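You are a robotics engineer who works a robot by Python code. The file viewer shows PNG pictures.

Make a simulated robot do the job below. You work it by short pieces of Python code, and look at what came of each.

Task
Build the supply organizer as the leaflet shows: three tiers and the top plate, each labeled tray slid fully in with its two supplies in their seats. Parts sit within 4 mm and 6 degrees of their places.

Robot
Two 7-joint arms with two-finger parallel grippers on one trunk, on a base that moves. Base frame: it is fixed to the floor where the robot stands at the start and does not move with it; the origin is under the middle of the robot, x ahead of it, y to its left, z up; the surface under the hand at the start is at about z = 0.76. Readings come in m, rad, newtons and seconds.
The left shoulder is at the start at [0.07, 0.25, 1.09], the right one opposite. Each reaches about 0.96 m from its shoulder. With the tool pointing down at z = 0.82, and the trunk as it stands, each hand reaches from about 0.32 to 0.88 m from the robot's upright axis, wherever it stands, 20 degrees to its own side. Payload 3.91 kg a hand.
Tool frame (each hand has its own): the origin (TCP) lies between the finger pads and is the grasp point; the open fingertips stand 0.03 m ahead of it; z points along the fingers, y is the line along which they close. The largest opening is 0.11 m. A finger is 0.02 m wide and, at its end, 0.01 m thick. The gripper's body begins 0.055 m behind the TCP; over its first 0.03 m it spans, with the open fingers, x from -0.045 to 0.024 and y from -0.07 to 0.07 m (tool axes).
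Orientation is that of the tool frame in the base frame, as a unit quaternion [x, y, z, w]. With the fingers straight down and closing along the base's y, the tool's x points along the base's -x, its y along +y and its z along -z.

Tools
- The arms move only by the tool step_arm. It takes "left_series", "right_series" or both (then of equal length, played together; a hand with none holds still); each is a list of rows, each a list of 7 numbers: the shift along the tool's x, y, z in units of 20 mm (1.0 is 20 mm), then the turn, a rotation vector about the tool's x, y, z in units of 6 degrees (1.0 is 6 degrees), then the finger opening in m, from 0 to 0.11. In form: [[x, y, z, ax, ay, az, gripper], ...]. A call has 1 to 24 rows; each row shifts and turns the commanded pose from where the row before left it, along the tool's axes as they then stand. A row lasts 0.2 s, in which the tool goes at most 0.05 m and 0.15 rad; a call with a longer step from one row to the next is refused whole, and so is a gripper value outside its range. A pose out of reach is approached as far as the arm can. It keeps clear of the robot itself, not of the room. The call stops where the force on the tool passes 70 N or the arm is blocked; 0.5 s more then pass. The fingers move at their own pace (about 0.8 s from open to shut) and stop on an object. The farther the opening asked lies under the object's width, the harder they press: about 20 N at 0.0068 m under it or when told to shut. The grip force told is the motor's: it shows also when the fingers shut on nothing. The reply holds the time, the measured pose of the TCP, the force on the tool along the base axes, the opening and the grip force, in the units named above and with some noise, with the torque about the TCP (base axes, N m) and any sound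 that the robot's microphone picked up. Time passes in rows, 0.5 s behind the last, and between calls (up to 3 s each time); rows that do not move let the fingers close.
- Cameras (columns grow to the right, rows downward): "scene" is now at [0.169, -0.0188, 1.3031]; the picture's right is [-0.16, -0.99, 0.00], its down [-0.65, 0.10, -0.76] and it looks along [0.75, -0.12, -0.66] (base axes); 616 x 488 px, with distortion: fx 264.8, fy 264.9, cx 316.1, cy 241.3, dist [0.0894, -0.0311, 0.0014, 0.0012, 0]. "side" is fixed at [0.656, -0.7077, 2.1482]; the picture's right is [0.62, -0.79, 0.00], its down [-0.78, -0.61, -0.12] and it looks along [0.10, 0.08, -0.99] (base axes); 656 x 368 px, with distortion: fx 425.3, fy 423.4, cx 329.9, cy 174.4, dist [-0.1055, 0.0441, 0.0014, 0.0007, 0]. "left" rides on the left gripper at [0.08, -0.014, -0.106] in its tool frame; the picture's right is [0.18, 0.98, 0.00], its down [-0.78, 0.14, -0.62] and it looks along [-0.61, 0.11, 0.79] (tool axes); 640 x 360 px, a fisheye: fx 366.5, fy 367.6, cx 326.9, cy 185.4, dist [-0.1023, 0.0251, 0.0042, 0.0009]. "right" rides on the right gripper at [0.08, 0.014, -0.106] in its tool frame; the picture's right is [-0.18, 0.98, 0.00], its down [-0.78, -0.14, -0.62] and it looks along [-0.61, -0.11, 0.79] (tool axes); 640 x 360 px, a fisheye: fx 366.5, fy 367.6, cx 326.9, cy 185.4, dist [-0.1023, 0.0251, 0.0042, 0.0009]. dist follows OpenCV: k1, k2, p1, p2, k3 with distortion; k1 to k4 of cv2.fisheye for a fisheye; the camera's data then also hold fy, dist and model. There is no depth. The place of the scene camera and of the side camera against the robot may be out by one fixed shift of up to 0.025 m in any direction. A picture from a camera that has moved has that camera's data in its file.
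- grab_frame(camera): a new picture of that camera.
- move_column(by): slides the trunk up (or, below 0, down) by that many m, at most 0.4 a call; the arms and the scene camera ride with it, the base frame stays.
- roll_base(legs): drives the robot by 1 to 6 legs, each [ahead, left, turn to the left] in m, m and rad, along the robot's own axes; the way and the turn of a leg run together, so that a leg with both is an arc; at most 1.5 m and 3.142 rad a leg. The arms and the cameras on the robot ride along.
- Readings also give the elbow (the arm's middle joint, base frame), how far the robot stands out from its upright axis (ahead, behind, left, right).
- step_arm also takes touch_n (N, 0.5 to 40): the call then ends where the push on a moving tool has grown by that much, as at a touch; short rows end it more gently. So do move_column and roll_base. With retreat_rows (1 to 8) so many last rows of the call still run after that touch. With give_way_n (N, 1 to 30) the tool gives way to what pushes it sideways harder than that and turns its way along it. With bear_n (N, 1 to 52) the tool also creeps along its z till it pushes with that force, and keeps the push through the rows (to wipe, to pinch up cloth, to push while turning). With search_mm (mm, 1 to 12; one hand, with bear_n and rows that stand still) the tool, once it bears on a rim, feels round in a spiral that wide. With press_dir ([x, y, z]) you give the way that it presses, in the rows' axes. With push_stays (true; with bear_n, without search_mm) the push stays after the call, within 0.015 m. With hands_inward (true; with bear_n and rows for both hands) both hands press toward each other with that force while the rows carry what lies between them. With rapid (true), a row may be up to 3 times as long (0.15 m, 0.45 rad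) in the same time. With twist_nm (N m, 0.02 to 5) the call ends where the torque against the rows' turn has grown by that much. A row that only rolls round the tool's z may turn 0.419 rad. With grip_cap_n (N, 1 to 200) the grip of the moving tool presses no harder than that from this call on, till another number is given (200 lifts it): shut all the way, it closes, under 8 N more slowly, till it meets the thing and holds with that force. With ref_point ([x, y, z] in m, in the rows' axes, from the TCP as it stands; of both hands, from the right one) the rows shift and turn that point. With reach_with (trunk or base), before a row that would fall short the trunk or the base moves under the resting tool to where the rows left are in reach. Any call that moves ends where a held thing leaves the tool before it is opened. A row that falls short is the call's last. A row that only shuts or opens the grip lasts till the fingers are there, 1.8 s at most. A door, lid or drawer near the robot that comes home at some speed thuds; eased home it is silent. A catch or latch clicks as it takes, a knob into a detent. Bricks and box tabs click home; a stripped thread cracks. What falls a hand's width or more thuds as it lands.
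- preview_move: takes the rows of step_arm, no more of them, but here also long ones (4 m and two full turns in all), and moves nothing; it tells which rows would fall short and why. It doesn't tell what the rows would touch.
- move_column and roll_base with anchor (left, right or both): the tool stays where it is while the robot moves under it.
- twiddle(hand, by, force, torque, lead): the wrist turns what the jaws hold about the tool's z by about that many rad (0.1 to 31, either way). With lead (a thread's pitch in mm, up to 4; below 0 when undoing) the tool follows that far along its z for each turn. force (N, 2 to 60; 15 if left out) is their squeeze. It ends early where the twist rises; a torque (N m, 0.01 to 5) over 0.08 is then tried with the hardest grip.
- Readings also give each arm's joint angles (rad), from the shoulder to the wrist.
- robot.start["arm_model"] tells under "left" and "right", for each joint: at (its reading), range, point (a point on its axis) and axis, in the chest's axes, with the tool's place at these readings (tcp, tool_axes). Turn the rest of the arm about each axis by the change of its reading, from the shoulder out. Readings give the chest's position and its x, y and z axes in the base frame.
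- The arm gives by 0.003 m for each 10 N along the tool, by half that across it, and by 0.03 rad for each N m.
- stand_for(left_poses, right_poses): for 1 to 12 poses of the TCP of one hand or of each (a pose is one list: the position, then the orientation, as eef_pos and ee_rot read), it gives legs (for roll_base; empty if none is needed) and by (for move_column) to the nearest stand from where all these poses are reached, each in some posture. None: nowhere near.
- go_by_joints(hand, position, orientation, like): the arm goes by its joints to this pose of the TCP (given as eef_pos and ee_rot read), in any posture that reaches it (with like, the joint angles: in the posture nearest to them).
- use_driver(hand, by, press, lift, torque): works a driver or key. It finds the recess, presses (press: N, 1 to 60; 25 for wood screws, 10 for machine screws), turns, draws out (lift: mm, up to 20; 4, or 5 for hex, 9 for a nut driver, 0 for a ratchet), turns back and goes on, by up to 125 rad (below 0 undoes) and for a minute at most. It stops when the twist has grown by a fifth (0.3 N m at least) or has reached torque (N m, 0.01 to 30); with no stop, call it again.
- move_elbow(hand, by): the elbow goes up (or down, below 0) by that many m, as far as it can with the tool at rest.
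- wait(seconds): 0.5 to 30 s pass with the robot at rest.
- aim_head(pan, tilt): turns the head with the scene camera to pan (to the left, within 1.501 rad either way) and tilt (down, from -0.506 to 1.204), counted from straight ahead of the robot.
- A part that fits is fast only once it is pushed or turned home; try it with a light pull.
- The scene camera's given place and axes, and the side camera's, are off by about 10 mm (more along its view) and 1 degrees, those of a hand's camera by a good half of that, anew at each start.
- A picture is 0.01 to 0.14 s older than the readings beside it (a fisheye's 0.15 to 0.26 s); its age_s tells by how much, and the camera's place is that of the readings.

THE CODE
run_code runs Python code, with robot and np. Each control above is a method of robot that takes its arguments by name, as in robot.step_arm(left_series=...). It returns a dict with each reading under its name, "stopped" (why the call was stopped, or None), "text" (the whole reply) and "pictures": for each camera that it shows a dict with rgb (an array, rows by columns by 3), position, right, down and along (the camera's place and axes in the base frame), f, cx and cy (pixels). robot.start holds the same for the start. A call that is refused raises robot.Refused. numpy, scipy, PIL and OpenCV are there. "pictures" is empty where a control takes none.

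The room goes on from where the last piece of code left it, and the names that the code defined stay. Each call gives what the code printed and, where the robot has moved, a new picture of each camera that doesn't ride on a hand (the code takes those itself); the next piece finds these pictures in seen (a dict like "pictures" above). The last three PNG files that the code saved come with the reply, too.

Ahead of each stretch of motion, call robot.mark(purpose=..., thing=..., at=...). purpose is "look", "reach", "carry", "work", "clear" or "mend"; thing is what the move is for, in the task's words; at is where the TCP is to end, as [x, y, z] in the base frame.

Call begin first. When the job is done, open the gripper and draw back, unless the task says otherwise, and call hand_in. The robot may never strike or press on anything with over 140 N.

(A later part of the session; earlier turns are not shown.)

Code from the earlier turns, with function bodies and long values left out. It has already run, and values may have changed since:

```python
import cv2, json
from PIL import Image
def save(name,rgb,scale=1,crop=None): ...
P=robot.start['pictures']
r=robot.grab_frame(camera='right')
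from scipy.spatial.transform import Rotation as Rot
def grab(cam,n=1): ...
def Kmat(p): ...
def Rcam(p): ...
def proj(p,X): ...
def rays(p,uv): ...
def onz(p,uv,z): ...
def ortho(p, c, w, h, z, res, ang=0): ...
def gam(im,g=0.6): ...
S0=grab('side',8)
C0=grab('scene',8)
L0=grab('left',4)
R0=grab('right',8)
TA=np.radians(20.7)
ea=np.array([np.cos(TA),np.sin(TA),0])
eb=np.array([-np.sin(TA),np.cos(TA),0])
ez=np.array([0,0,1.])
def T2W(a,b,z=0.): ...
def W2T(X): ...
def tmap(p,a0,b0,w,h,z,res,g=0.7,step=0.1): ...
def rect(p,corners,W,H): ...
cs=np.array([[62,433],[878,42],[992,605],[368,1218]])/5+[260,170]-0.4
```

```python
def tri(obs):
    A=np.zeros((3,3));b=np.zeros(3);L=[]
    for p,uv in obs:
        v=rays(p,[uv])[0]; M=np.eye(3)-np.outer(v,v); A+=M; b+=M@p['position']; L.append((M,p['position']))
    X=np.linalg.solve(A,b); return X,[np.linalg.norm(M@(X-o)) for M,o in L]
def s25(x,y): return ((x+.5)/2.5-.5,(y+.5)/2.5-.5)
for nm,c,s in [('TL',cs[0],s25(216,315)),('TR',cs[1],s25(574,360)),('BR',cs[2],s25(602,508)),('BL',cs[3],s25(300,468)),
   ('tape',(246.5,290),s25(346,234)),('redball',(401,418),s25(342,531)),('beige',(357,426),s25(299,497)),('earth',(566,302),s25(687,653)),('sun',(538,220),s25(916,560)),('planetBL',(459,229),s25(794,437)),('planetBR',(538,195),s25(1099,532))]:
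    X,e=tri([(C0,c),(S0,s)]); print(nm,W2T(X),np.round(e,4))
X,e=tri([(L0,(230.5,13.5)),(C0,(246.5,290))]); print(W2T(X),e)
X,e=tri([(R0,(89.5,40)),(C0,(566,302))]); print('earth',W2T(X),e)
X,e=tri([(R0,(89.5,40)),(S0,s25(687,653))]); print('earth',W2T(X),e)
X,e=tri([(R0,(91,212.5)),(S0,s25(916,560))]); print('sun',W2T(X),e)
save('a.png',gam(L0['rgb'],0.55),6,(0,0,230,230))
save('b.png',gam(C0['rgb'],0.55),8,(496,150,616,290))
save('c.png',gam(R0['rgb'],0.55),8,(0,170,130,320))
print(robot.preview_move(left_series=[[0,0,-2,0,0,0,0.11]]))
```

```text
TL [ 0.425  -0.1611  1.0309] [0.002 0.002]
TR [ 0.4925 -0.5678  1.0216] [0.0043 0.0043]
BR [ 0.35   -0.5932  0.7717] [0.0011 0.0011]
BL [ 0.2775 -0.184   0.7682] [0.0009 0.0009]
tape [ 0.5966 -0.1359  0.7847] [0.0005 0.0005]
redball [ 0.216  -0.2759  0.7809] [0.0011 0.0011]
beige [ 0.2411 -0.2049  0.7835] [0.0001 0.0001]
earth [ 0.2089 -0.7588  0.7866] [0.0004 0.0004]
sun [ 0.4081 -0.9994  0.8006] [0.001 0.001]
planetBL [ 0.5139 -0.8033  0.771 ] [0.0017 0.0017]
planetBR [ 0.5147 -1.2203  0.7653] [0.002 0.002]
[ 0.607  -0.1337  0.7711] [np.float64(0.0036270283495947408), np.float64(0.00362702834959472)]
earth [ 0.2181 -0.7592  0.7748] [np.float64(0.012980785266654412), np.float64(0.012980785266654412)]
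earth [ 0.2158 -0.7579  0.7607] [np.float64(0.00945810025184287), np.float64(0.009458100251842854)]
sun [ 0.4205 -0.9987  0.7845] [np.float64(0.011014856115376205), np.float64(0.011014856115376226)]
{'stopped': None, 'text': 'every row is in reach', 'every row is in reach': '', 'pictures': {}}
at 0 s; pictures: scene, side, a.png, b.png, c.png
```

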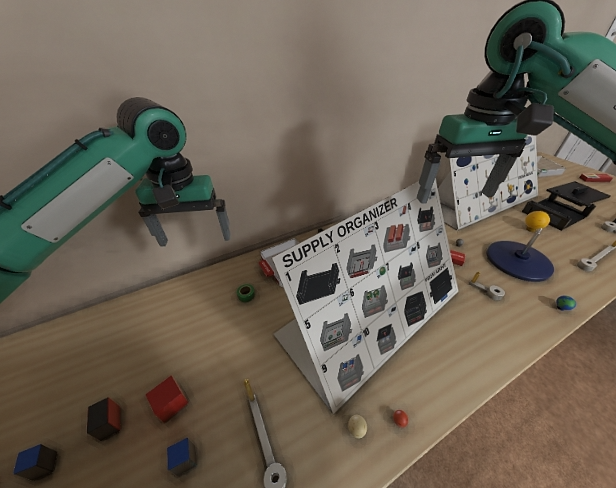

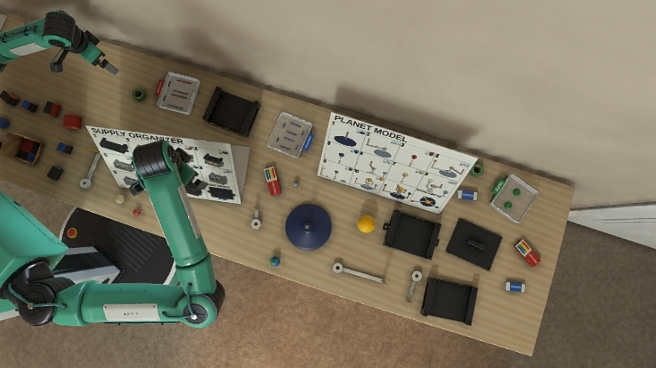

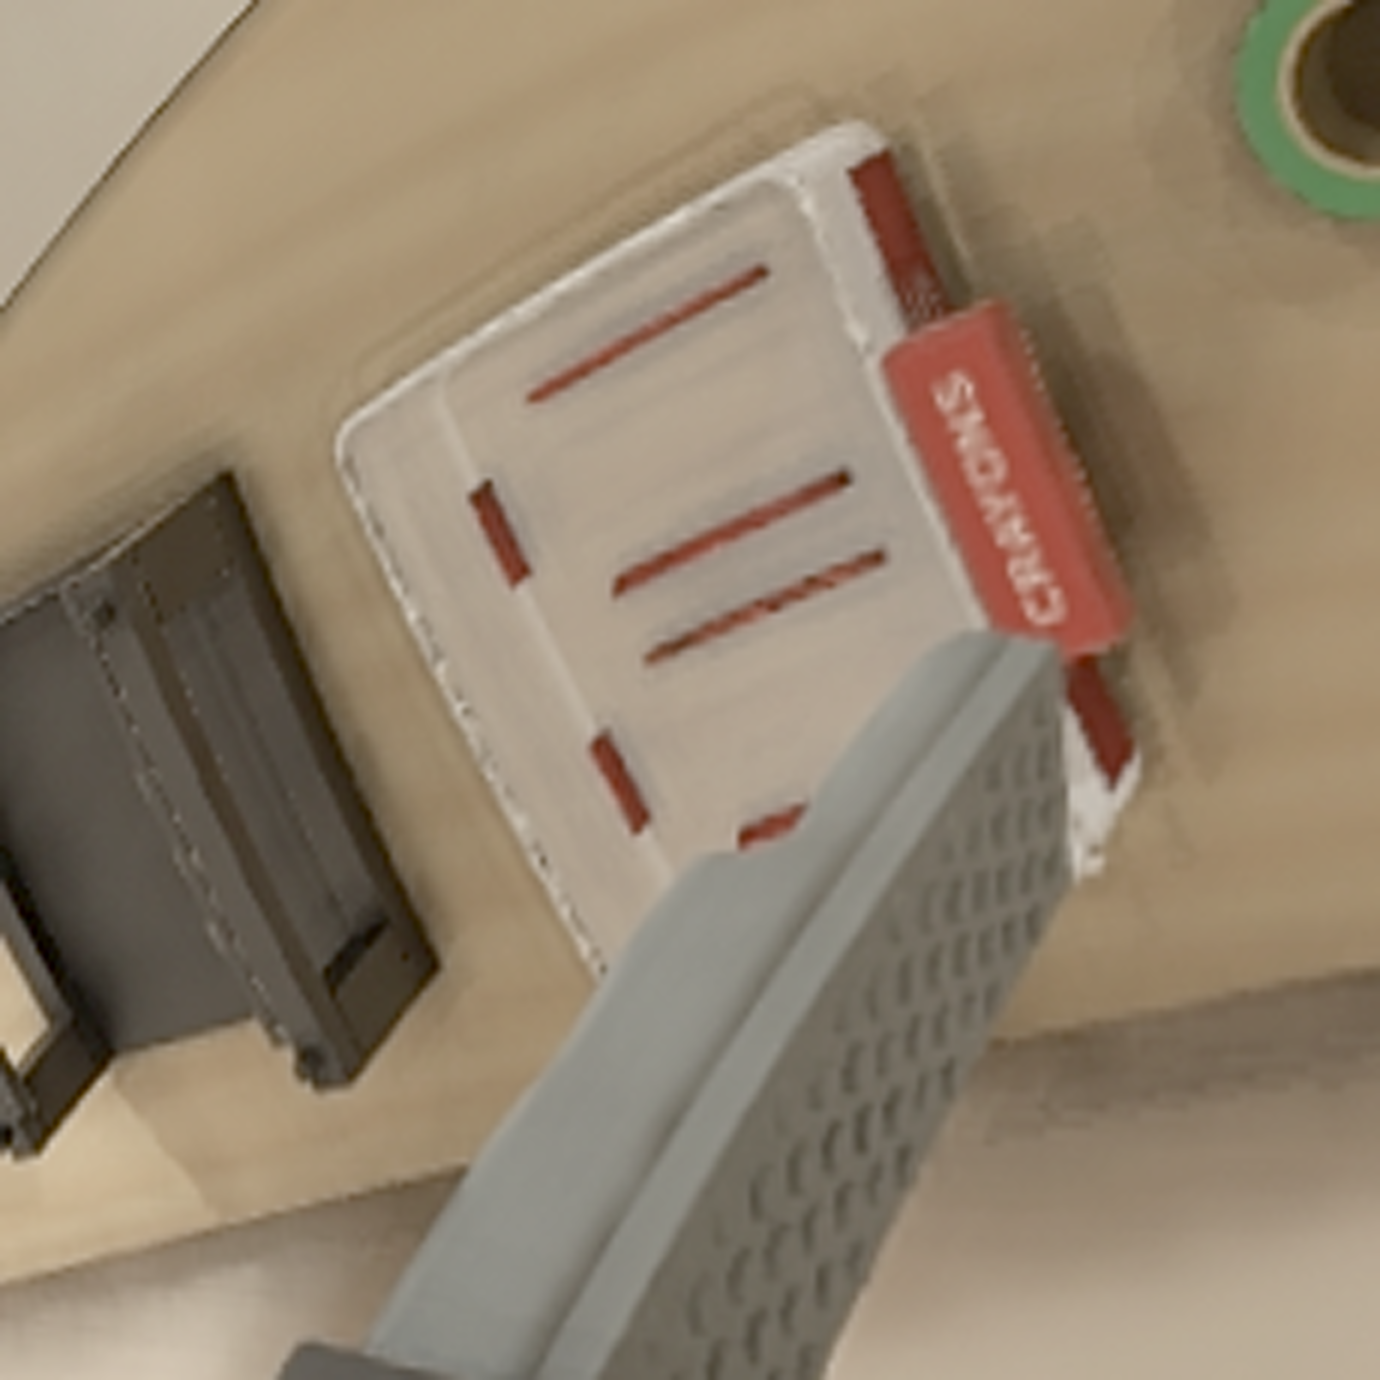

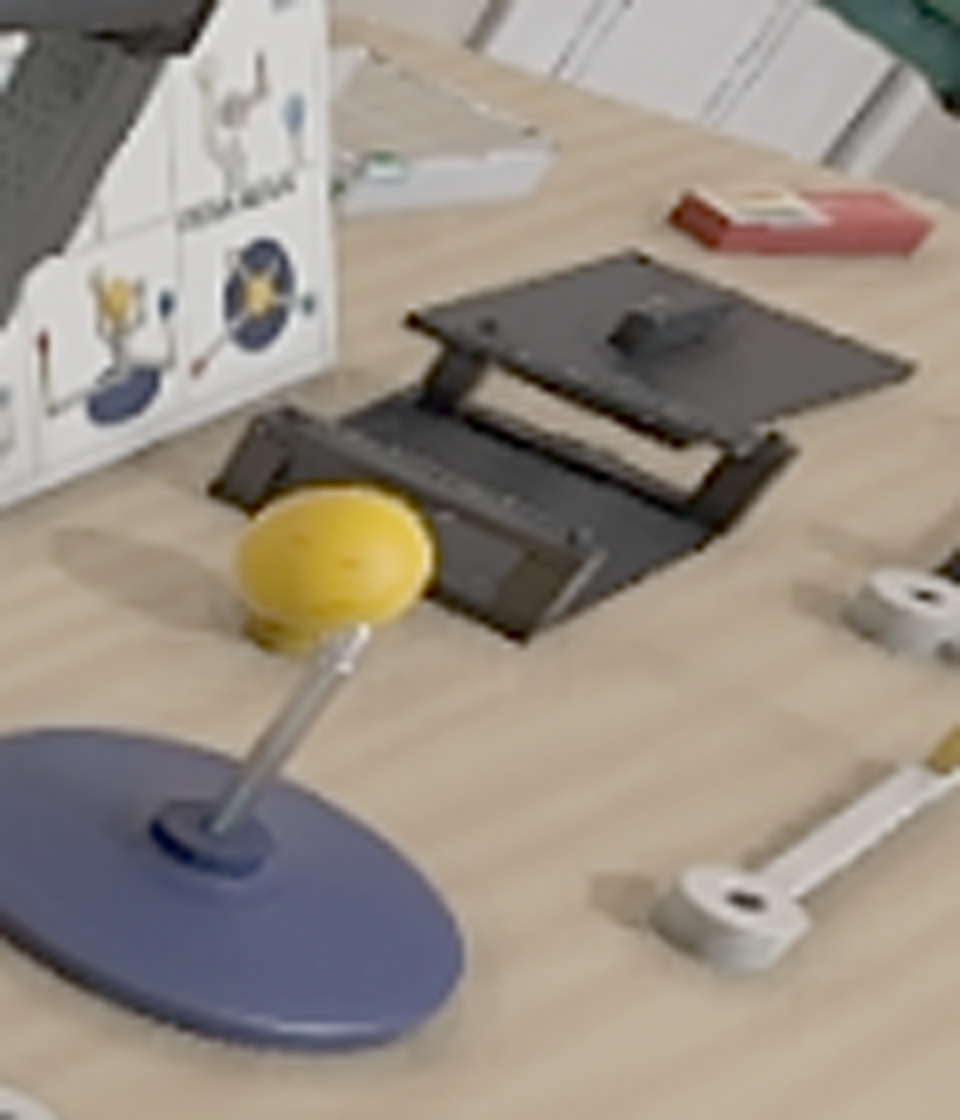

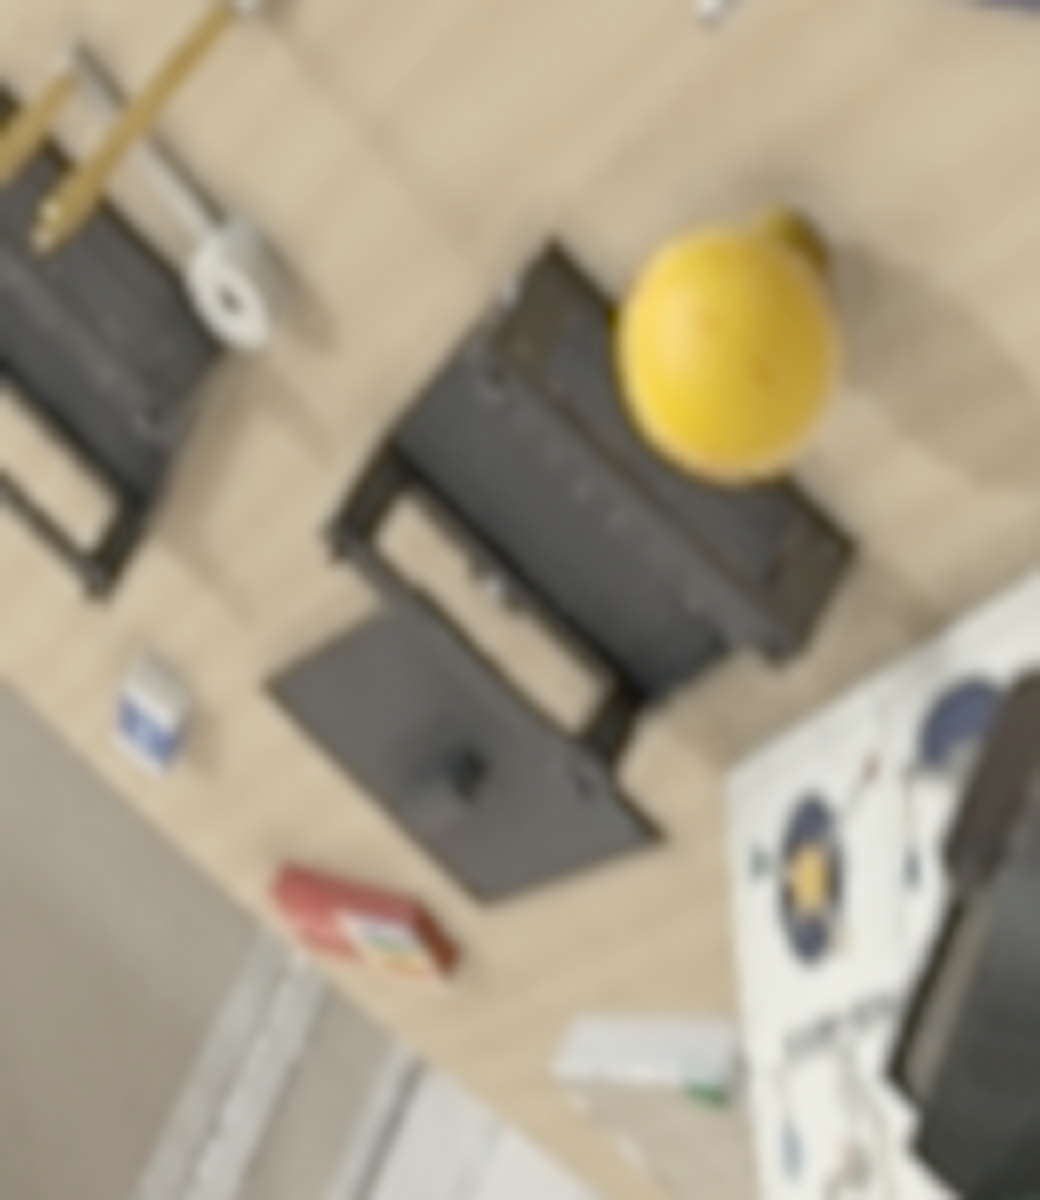

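```python
AM=robot.start['arm_model']; ST=robot.start
def pose(r,h): return np.array(r[h+'_eef_pos'],float),Rot.from_quat(r[h+'_ee_rot']).as_matrix()
def fk_chest(h,q):
    m=AM[h]; R=np.eye(3); t=np.zeros(3); pts=[];axs=[]
    for i in range(7):
        p=R@np.array(m['point'][i])+t; ax=R@np.array(m['axis'][i]); ax/=np.linalg.norm(ax)
        pts.append(p);axs.append(ax)
        Ri=Rot.from_rotvec(ax*(q[i]-m['at'][i])).as_matrix()
        R=Ri@R; t=Ri@(t-p)+p
    return R@np.array(m['tcp'])+t, R@np.array(m['tool_axes']).T, np.array(pts),np.array(axs)
def chest(r): return np.array(r['chest position'],float),np.array(r['chest axes'],float).T
for h in ['left','right']:
    p,R,pts,ax=fk_chest(h,ST[h+'_joint angles']); c,Rc=chest(ST)
    print(h,Rc@p+c,ST[h+'_eef_pos']); print(W2T(pts@Rc.T+c))
def drawpts(p,X,scale,crop=None,col=(255,0,255),im=None,g=0.6,lines=None):
    x0,y0=(crop[:2] if crop else (0,0))
    if im is None:
        im=p['rgb'] if crop is None else p['rgb'][crop[1]:crop[3],crop[0]:crop[2]]
        im=cv2.resize(gam(im,g),None,fx=scale,fy=scale,interpolation=cv2.INTER_CUBIC)
    if X is not None:
        uv=(proj(p,X)-[x0,y0]+.5)*scale-.5
        for u in uv: cv2.circle(im,(int(round(u[0])),int(round(u[1]))),2,col,-1)
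    if lines is not None:
        for A,B in lines:
            t=np.linspace(0,1,12)[:,None]; uv=(proj(p,np.array(A)*(1-t)+np.array(B)*t)-[x0,y0]+.5)*scale-.5
            if np.abs(uv).max()<2e4: cv2.polylines(im,[np.round(uv*16).astype(np.int32)],False,col,1,cv2.LINE_AA,4)
    return im
def boxl(lo,hi,R=np.eye(3),t=np.zeros(3)):
    c=np.array([[x,y,z] for x in(lo[0],hi[0]) for y in(lo[1],hi[1]) for z in(lo[2],hi[2])])@R.T+t
    return [(c[i],c[j]) for i in range(8) for j in range(i+1,8) if bin(i^j).count('1')==1]
def handlines(r,h):
    p,R=pose(r,h); w=r[h+'_width']/2
    return boxl((-.01,w,-.055),(.01,w+.01,.03),R,p)+boxl((-.01,-w-.01,-.055),(.01,-w,.03),R,p)+boxl((-.045,-.07,-.085),(.024,.07,-.055),R,p)
save('a.png',drawpts(L0,None,2,lines=handlines(ST,'left')))
save('b.png',drawpts(R0,None,2,lines=handlines(ST,'right')))
c,Rc=chest(ST)
X=np.vstack([fk_chest(h,ST[h+'_joint angles'])[2]@Rc.T+c for h in['left','right']])
save('c.png',drawpts(C0,X,2.5,(0,0,616,300),lines=handlines(ST,'right')+handlines(ST,'left')))
```

```text
left [0.626  0.1767 0.9687] [0.6292, 0.1769, 0.9666]
[[ 0.1276  0.1382  1.0893]
 [ 0.1543  0.2089  1.0894]
 [ 0.2689  0.2307  1.0612]
 [ 0.5417  0.2642  1.0039]
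 [ 0.5887  0.164   1.0505]
 [ 0.6474 -0.0554  1.1587]
 [ 0.6476 -0.0556  1.1037]]
right [ 0.5422 -0.3052  1.0759] [0.5471, -0.3055, 1.0736]
[[ 0.0043 -0.1881  1.0893]
 [-0.0224 -0.2588  1.0893]
 [ 0.0111 -0.374   1.0914]
 [ 0.1062 -0.6378  1.1052]
 [ 0.2063 -0.5981  1.1584]
 [ 0.3988 -0.477   1.2659]
 [ 0.399  -0.477   1.2109]]
at 0 s; pictures: a.png, b.png, c.png
```

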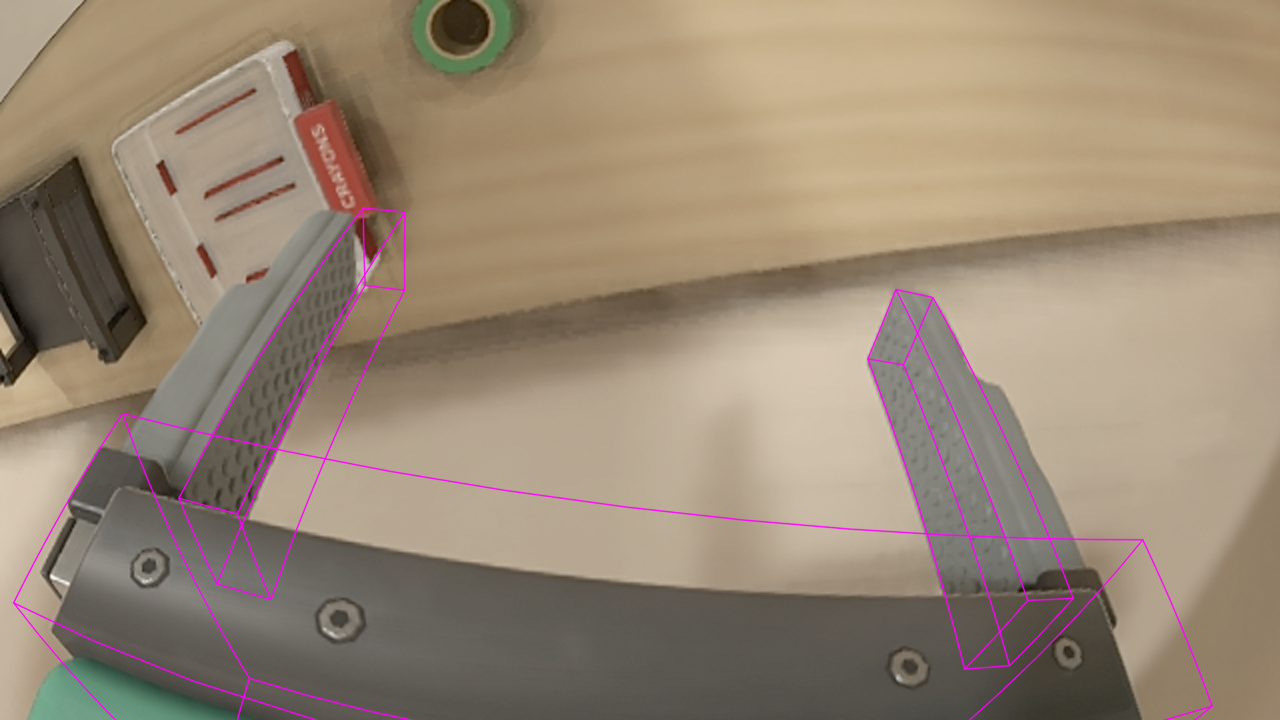

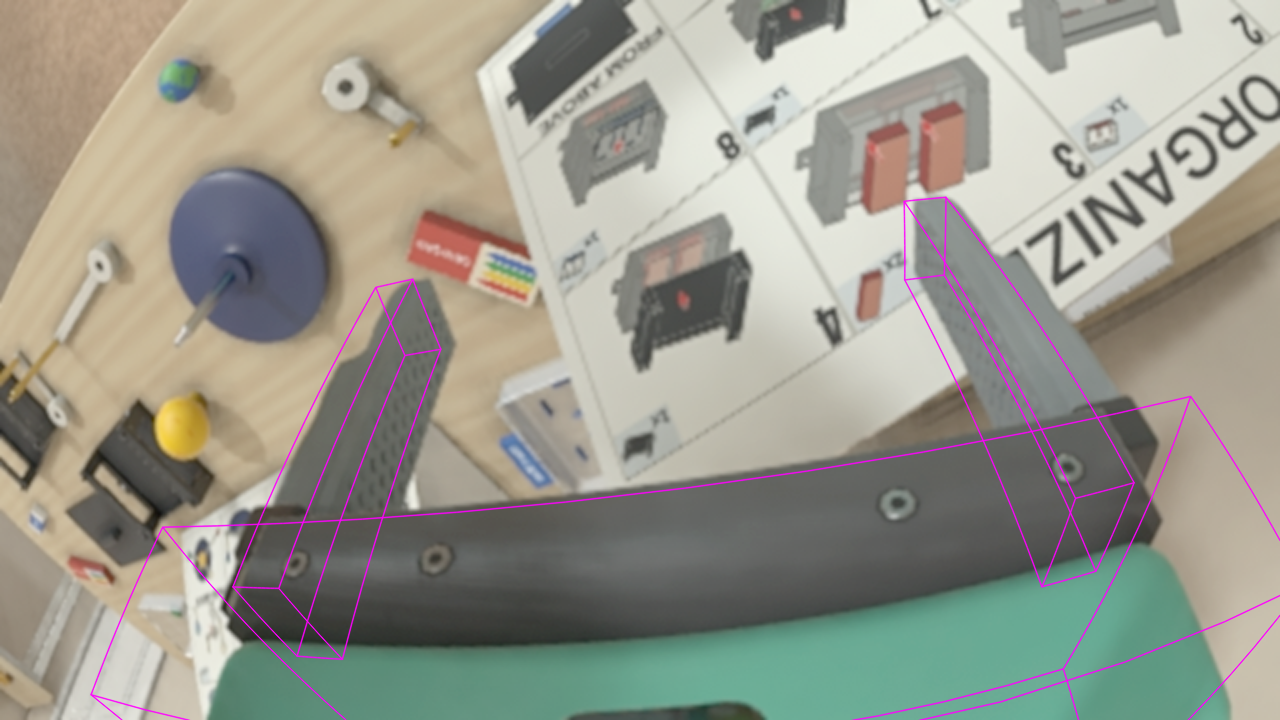

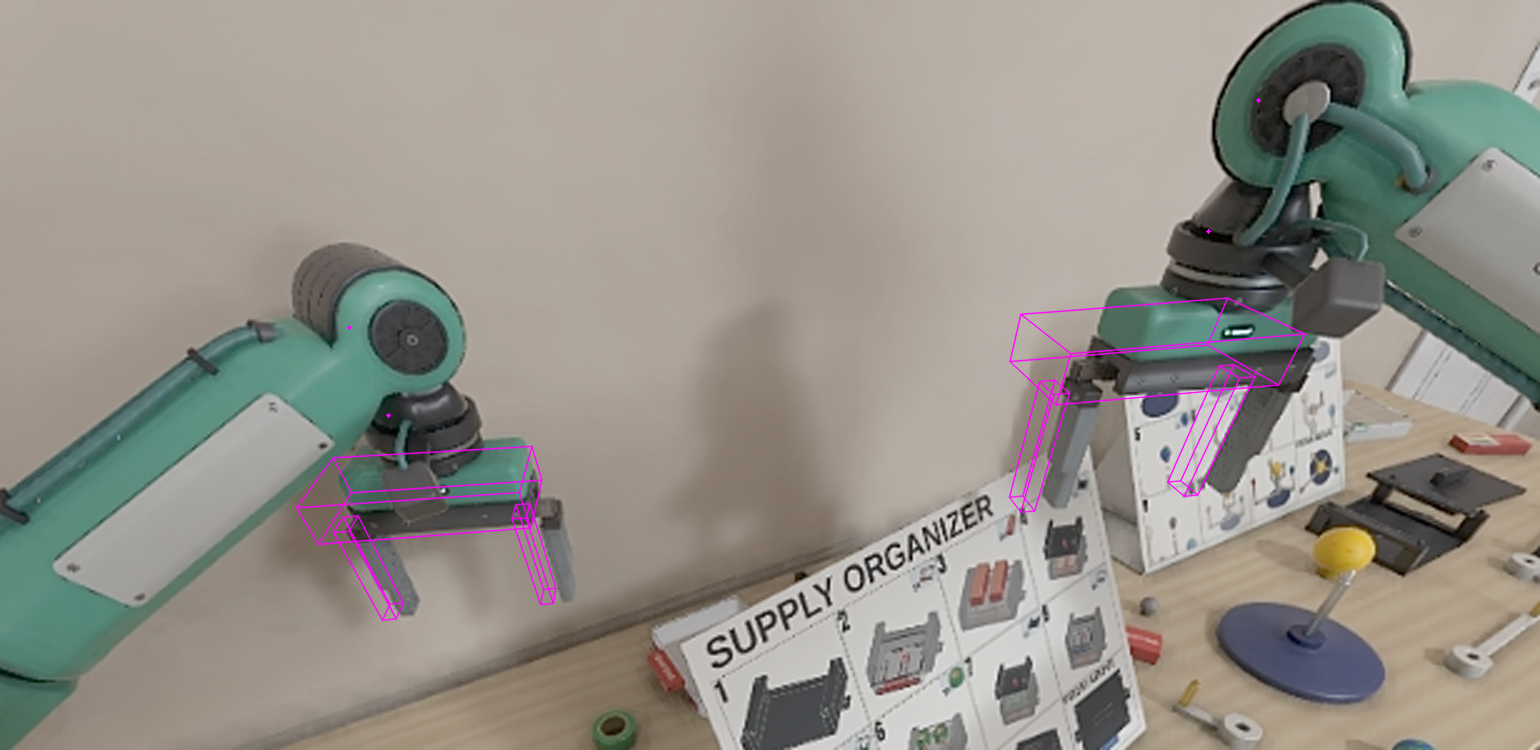

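```python
def zoom(p,crop,scale,g=0.6,tick=10,im=None,lo=None,hi=None):
    x0,y0,x1,y1=crop
    if im is None:
        a=p['rgb'][y0:y1,x0:x1].astype(np.float32)
        if hi is not None: a=np.clip((a-(lo or 0))/(hi-(lo or 0)),0,1)*255
        im=cv2.resize(gam(a,g),None,fx=scale,fy=scale,interpolation=cv2.INTER_CUBIC)
    if tick:
      for x in range((x0//tick+1)*tick,x1,tick):
        X=int(round((x-x0+.5)*scale-.5)); cv2.line(im,(X,0),(X,6),(255,255,0),1); cv2.putText(im,str(x),(X-12,18),0,0.38,(255,255,0),1)
      for y in range((y0//tick+1)*tick,y1,tick):
        Y=int(round((y-y0+.5)*scale-.5)); cv2.line(im,(0,Y),(6,Y),(255,255,0),1); cv2.putText(im,str(y),(8,Y+4),0,0.38,(255,255,0),1)
    return im
def unz(pts,crop,scale): return (np.array(pts,float)+.5)/scale-.5+np.array(crop[:2])
L0=grab('left',12); R0=grab('right',12)
save('a.png',np.hstack([zoom(L0,(70,90,200,270),6),zoom(L0,(420,130,550,310),6)]))
save('b.png',np.hstack([zoom(R0,(130,120,260,300),6),zoom(R0,(440,80,570,260),6)]))
```

```text
at 0 s; pictures: a.png, b.png
```

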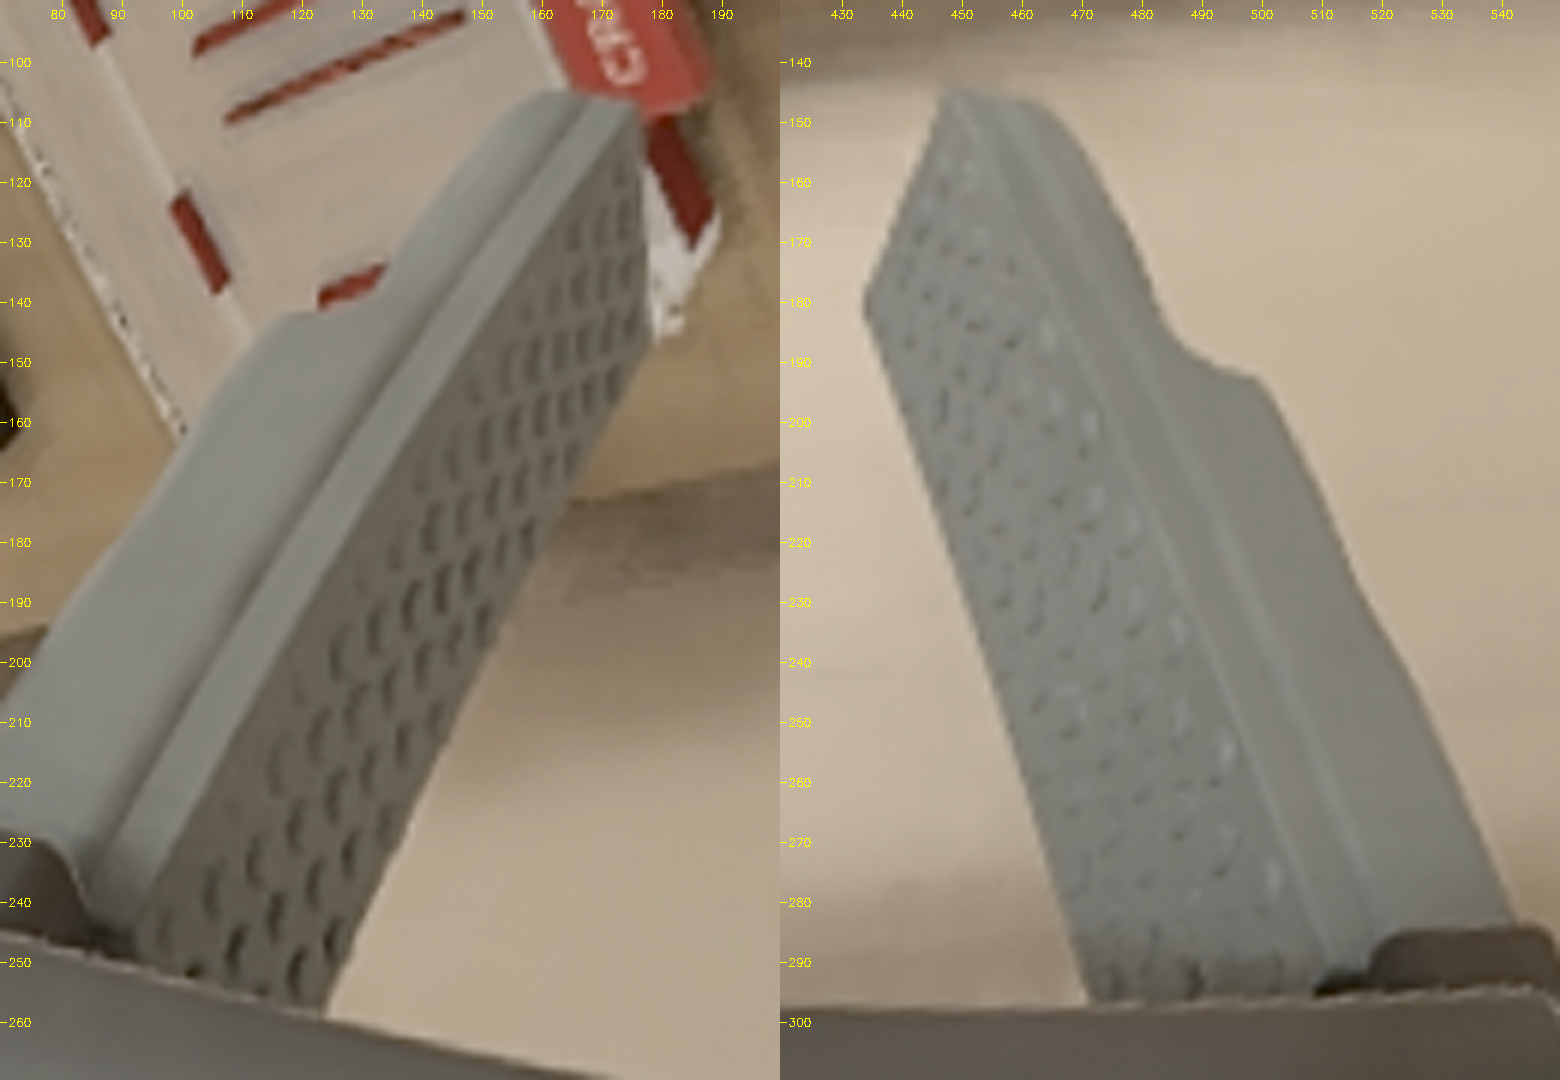

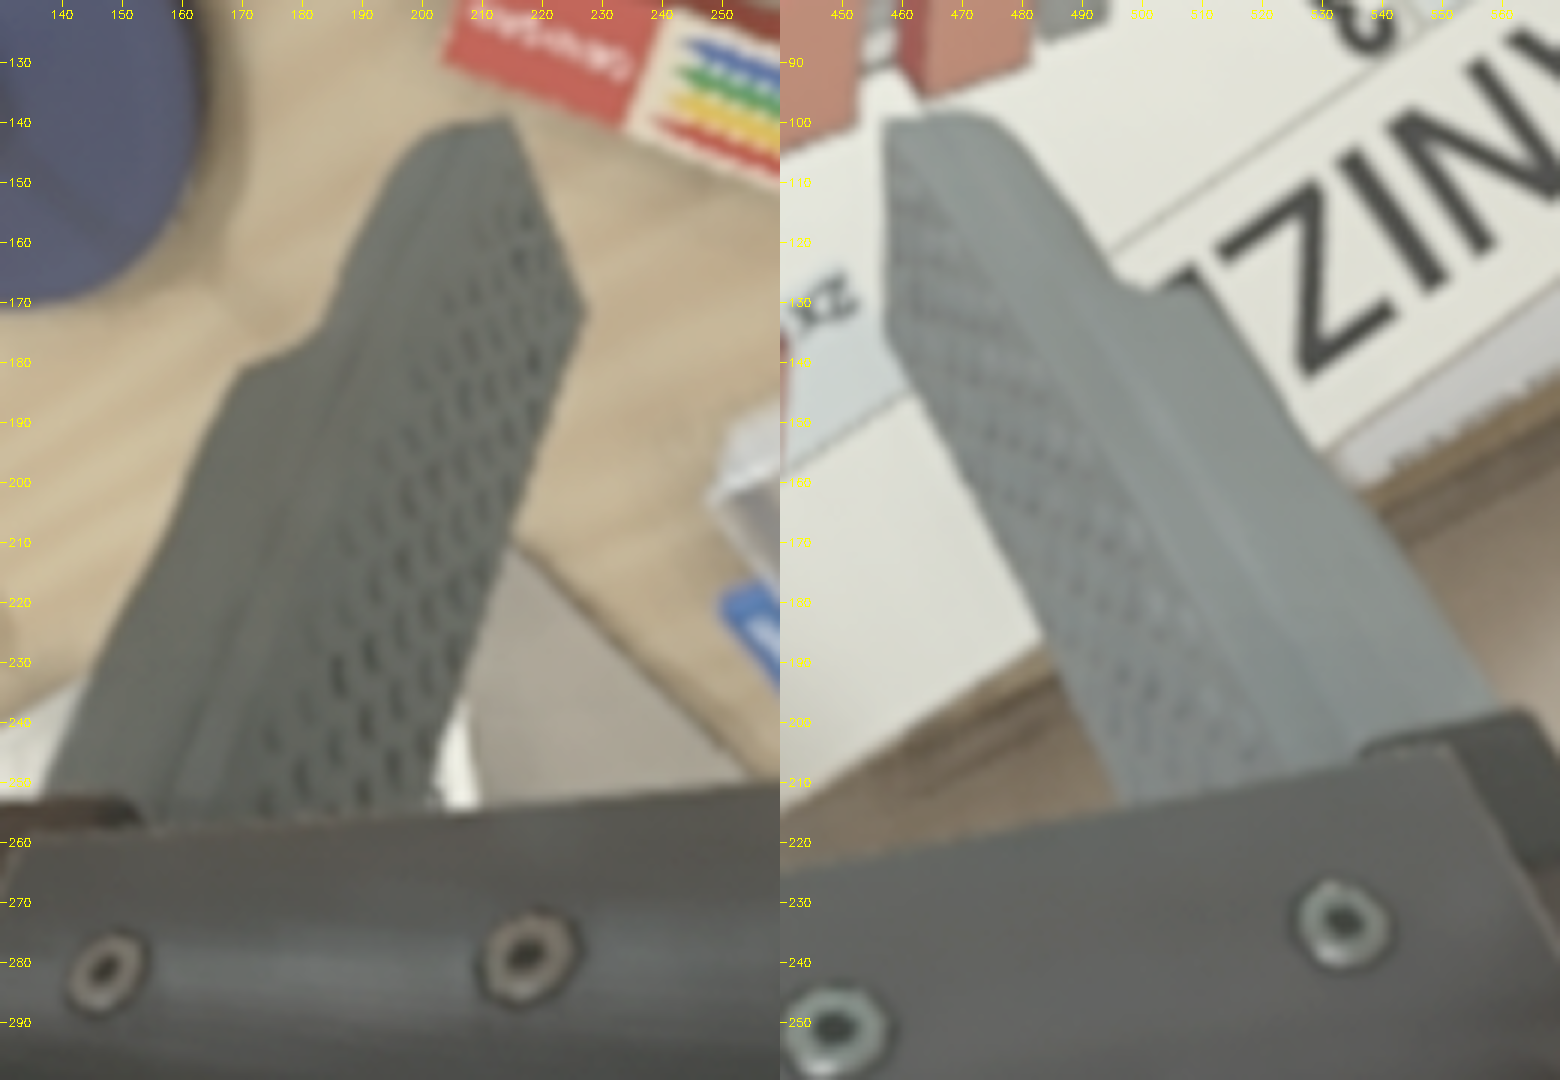

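```python
from scipy.optimize import least_squares
def cam_in_tool(p,r,h):
    t,R=pose(r,h); return R.T@(p['position']-t), R.T@Rcam(p)
NOM={'left':cam_in_tool(ST['pictures']['left'],ST,'left'),'right':cam_in_tool(ST['pictures']['right'],ST,'right')}
for h in NOM: print(NOM[h])
def mkcam(p,t,R):
    q=dict(p); q['position']=t; q['right'],q['down'],q['along']=R[:,0],R[:,1],R[:,2]; return q
def toolcam(h,d):
    t,R=NOM[h]; return t+d[:3], Rot.from_rotvec(d[3:6]).as_matrix()@R
def darkc(p,uv,r=3):
    g=p['rgb'].astype(float).mean(2); x,y=np.round(uv).astype(int)
    for _ in range(2):
        s=g[y-r:y+r+1,x-r:x+r+1]; w=np.clip((s.min()+s.max())/2-s,0,None); yy,xx=np.mgrid[-r:r+1,-r:r+1]; w=w*(xx**2+yy**2<=r*r+1)
        c=np.array([x+(w*xx).sum()/w.sum(),y+(w*yy).sum()/w.sum()]); x,y=np.round(c).astype(int)
    return c
FO={}
FO['left']=dict(m=unz([(638,100),(653,340),(135,928),(324,1012)],(70,90),6),p=unz([(166,89),(82,305),(548,968),(309,1000)],(420,130),6),
   s=np.array([darkc(L0,u) for u in unz([(149,567),(339,620),(908,667),(1067,652)],(0,0),2)]))
FO['right']=dict(m=unz([(510,116),(590,312),(203,820),(430,780)],(130,120),6),p=unz([(103,119),(104,335),(510,765),(341,802)],(440,80),6),
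   s=np.vstack([unz([(104,969),(527,955)],(130,120),6),unz([(52,1027),(563,922)],(440,80),6)]))
print(FO['left']['s'])
BASEP={'left':L0,'right':R0}
def lineres(p,A,B,uv):
    v=rays(p,uv); n=np.cross(np.array(A)-p['position'],np.array(B)-p['position']); n/=np.linalg.norm(n); return v@n*p['f']
def finger_res(h,d,g):
    hw,zt,sx,sz,y1,y2,dw=g
    c=mkcam(BASEP[h],*toolcam(h,d)); res=[]
    for k,s in(('m',-1),('p',1)):
        y=s*(0.055+dw); o=FO[h][k]
        res+=list((proj(c,[[hw,y,zt],[-hw,y,zt]])-o[:2]).ravel()/0.5)
        res+=list(lineres(c,[hw,y,0],[hw,y,.03],o[2])/(0.5 if h=='left' else 1.5))+list(lineres(c,[-hw,y,0],[-hw,y,.03],o[3])/0.4)
    res+=list((proj(c,[[sx,-y2,sz],[sx,-y1,sz],[sx,y1,sz],[sx,y2,sz]])-FO[h]['s']).ravel()/0.3)
    return res
def f(x):
    g=x[12:]
    return np.r_[finger_res('left',x[:6],g),finger_res('right',x[6:12],g),x[:3]/.008,x[3:6]/.015,x[6:9]/.008,x[9:12]/.015,(g[1]-.03)/.001,g[6]/.0002]
s=least_squares(f,np.r_[np.zeros(12),.01,.03,.024,-.06,.03,.05,0],x_scale=0.01)
print(s.x, s.cost); print(np.round(s.fun,1)); print(np.sqrt(np.diag(np.linalg.inv(s.jac.T@s.jac))))
CAL={'left':s.x[:6].copy(),'right':s.x[6:12].copy()}; GG=s.x[12:].copy()
```

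```text
(array([ 0.0809, -0.0137, -0.1058]), array([[ 0.1784, -0.777 , -0.6037],
       [ 0.984 ,  0.1401,  0.1104],
       [-0.0012, -0.6137,  0.7895]]))
(array([ 0.079 ,  0.0131, -0.1064]), array([[-0.1776, -0.7756, -0.6058],
       [ 0.9841, -0.1405, -0.1086],
       [-0.0009, -0.6154,  0.7882]]))
[[ 73.921  282.8739]
 [169.0433 309.8454]
 [454.1911 332.8916]
 [533.93   325.666 ]]
[-0.0057  0.0059  0.0146 -0.0115 -0.0108  0.0084  0.0011 -0.0028 -0.0032 -0.0006  0.0009  0.0059  0.0095  0.0298  0.023  -0.0628  0.0249  0.0453  0.    ] 11.474095390756599
[ 0.3  0.6 -0.8  0.7 -0.1  0.6  0.8 -0.4 -0.3 -0.4  0.2 -0.6 -0.7  1.   0.9 -1.7  0.1  0.5 -0.4  0.3  0.3 -1.  -0.5 -0.7 -0.6 -1.2 -0.8  0.2 -0.5  1.1  0.3
 -0.7 -0.1  0.2 -0.5 -0.3  0.3  0.8 -0.2 -0.7 -0.7  0.7  1.8 -0.8 -0.7  0.6  0.1 -0.3 -0.4 -0.   0.1  0.4 -0.2  0.1]
[0.0003 0.0002 0.0011 0.001  0.0026 0.0015 0.0004 0.0003 0.0012 0.0013 0.0026 0.0016 0.0001 0.001  0.0007 0.0011 0.0003 0.0006 0.0002]
at 0 s; pictures: none, as the robot has not moved
```

```python
for cam in ['left','right','scene']:
    for i in range(4):
        p=robot.grab_frame(camera=cam)['pictures'][cam]; print(cam,np.round(p['position'],5).tolist(),np.round(p['along'],5).tolist(),p['age_s'])
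print(ST['pictures']['left']['position'].tolist(), ST['left_eef_pos'], ST['left_ee_rot'])
print([m for m in dir(robot) if not m.startswith('_')])
```

```text
left [0.5483, 0.1632, 1.0724] [0.6037, 0.1104, -0.7896] 0.214
left [0.5483, 0.1632, 1.0724] [0.6037, 0.1104, -0.7896] 0.214
left [0.5483, 0.1632, 1.0724] [0.6037, 0.1104, -0.7896] 0.214
left [0.5483, 0.1632, 1.0724] [0.6037, 0.1104, -0.7896] 0.214
right [0.4683, -0.2924, 1.1802] [0.6042, -0.1086, -0.7894] 0.175
right [0.4683, -0.2924, 1.1802] [0.6042, -0.1086, -0.7894] 0.175
right [0.4683, -0.2924, 1.1802] [0.6042, -0.1086, -0.7894] 0.175
right [0.4683, -0.2924, 1.1802] [0.6042, -0.1086, -0.7894] 0.175
scene [0.169, -0.0188, 1.3031] [0.7461, -0.1187, -0.6552] 0.025
scene [0.169, -0.0188, 1.3031] [0.7461, -0.1187, -0.6552] 0.025
scene [0.169, -0.0188, 1.3031] [0.7461, -0.1187, -0.6552] 0.025
scene [0.169, -0.0188, 1.3031] [0.7461, -0.1187, -0.6552] 0.025
[0.5483, 0.1632, 1.0724] [0.6292, 0.1769, 0.9666] [0.0, 1.0, 0.0, 0.0]
['Refused', 'start']
at 0 s; pictures: none, as the robot has not moved
```

```python
# nominal mounts (mean of the two, mirrored)
def _m(h): return NOM[h]
My=np.diag([1,-1,1.])
al=(NOM['left'][1][:,2]+My@NOM['right'][1][:,2])/2; al/=np.linalg.norm(al)
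def mount(h):
    a=al if h=='left' else My@al
    r=np.array([a[1],-a[0],0]); r/=np.linalg.norm(r); d=np.cross(a,r)
    return np.array([0.08,-0.014 if h=='left' else 0.014,-0.106]),np.stack([r,d,a],1)
MNT={h:mount(h) for h in['left','right']}
TRUE={h:toolcam(h,CAL[h]) for h in['left','right']}
def tool_from_pic(p,h):
    t,R=MNT[h]; Rt=Rcam(p)@R.T; return p['position']-Rt@t,Rt
def fix(p,h=None):
    h=h or p['hand']; raw=p.get('raw',p)
    t,R=tool_from_pic(raw,h); q=mkcam(raw,t+R@TRUE[h][0],R@TRUE[h][1]); q['tool']=(t,R); q['hand']=h; q['raw']=raw; return q
PICS={}
def look(h,name=None,n=6):
    p=fix(grab(h,n),h)
    if name: PICS[name]=p
    return p
PICS['L0']=fix(L0,'left'); PICS['R0']=fix(R0,'right')
print(PICS['L0']['tool'],PICS['R0']['tool'])
hc=unz([(882,357),(985,305),(1110,645)],(0,0),6)
for z in(.78,.79,.80): print(z,W2T(onz(PICS['L0'],hc,z)))
print('tape',[W2T(onz(PICS['L0'],[(230.5,13.5)],z)) for z in (.775,.785)])
print('planet top',W2T(onz(S0,[s25(828,281),s25(1194,397)],1.025)))
print('wall',W2T(onz(S0,[s25(1422,553),s25(1639,622)],0)))
print('back foot',W2T(onz(S0,[s25(626,368)],0.765)))
save('a.png',zoom(PICS['R0'],(190,80,300,190),8))
save('b.png',tmap(PICS['L0'],0.63,-0.27,0.45,0.25,0.785,0.0004,step=0.05))
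save('c.png',tmap(PICS['R0'],0.45,-0.7,0.4,0.4,0.78,0.0005,step=0.05))
```

```text
(array([0.6282, 0.1773, 0.9663]), array([[-1.    , -0.0002, -0.0013],
       [-0.0002,  1.    ,  0.001 ],
       [ 0.0013,  0.001 , -1.    ]])) (array([ 0.5482, -0.3063,  1.0741]), array([[-1.    , -0.0006, -0.0008],
       [-0.0006,  1.    ,  0.0007],
       [ 0.0008,  0.0007, -1.    ]]))
0.78 [[ 0.627  -0.2024  0.78  ]
 [ 0.6252 -0.183   0.78  ]
 [ 0.6826 -0.183   0.78  ]]
0.79 [[ 0.6252 -0.1964  0.79  ]
 [ 0.6235 -0.1778  0.79  ]
 [ 0.6788 -0.1777  0.79  ]]
0.8 [[ 0.6234 -0.1905  0.8   ]
 [ 0.6218 -0.1725  0.8   ]
 [ 0.675  -0.1725  0.8   ]]
tape [array([[ 0.6136, -0.1183,  0.775 ]]), array([[ 0.6123, -0.1154,  0.785 ]])]
planet top [[ 0.6621 -0.8022  1.025 ]
 [ 0.6599 -1.2185  1.025 ]]
wall [[ 0.7615 -2.0626  0.    ]
 [ 0.7616 -2.5541  0.    ]]
back foot [[ 0.5371 -0.561   0.765 ]]
at 0 s; pictures: a.png, b.png, c.png
```

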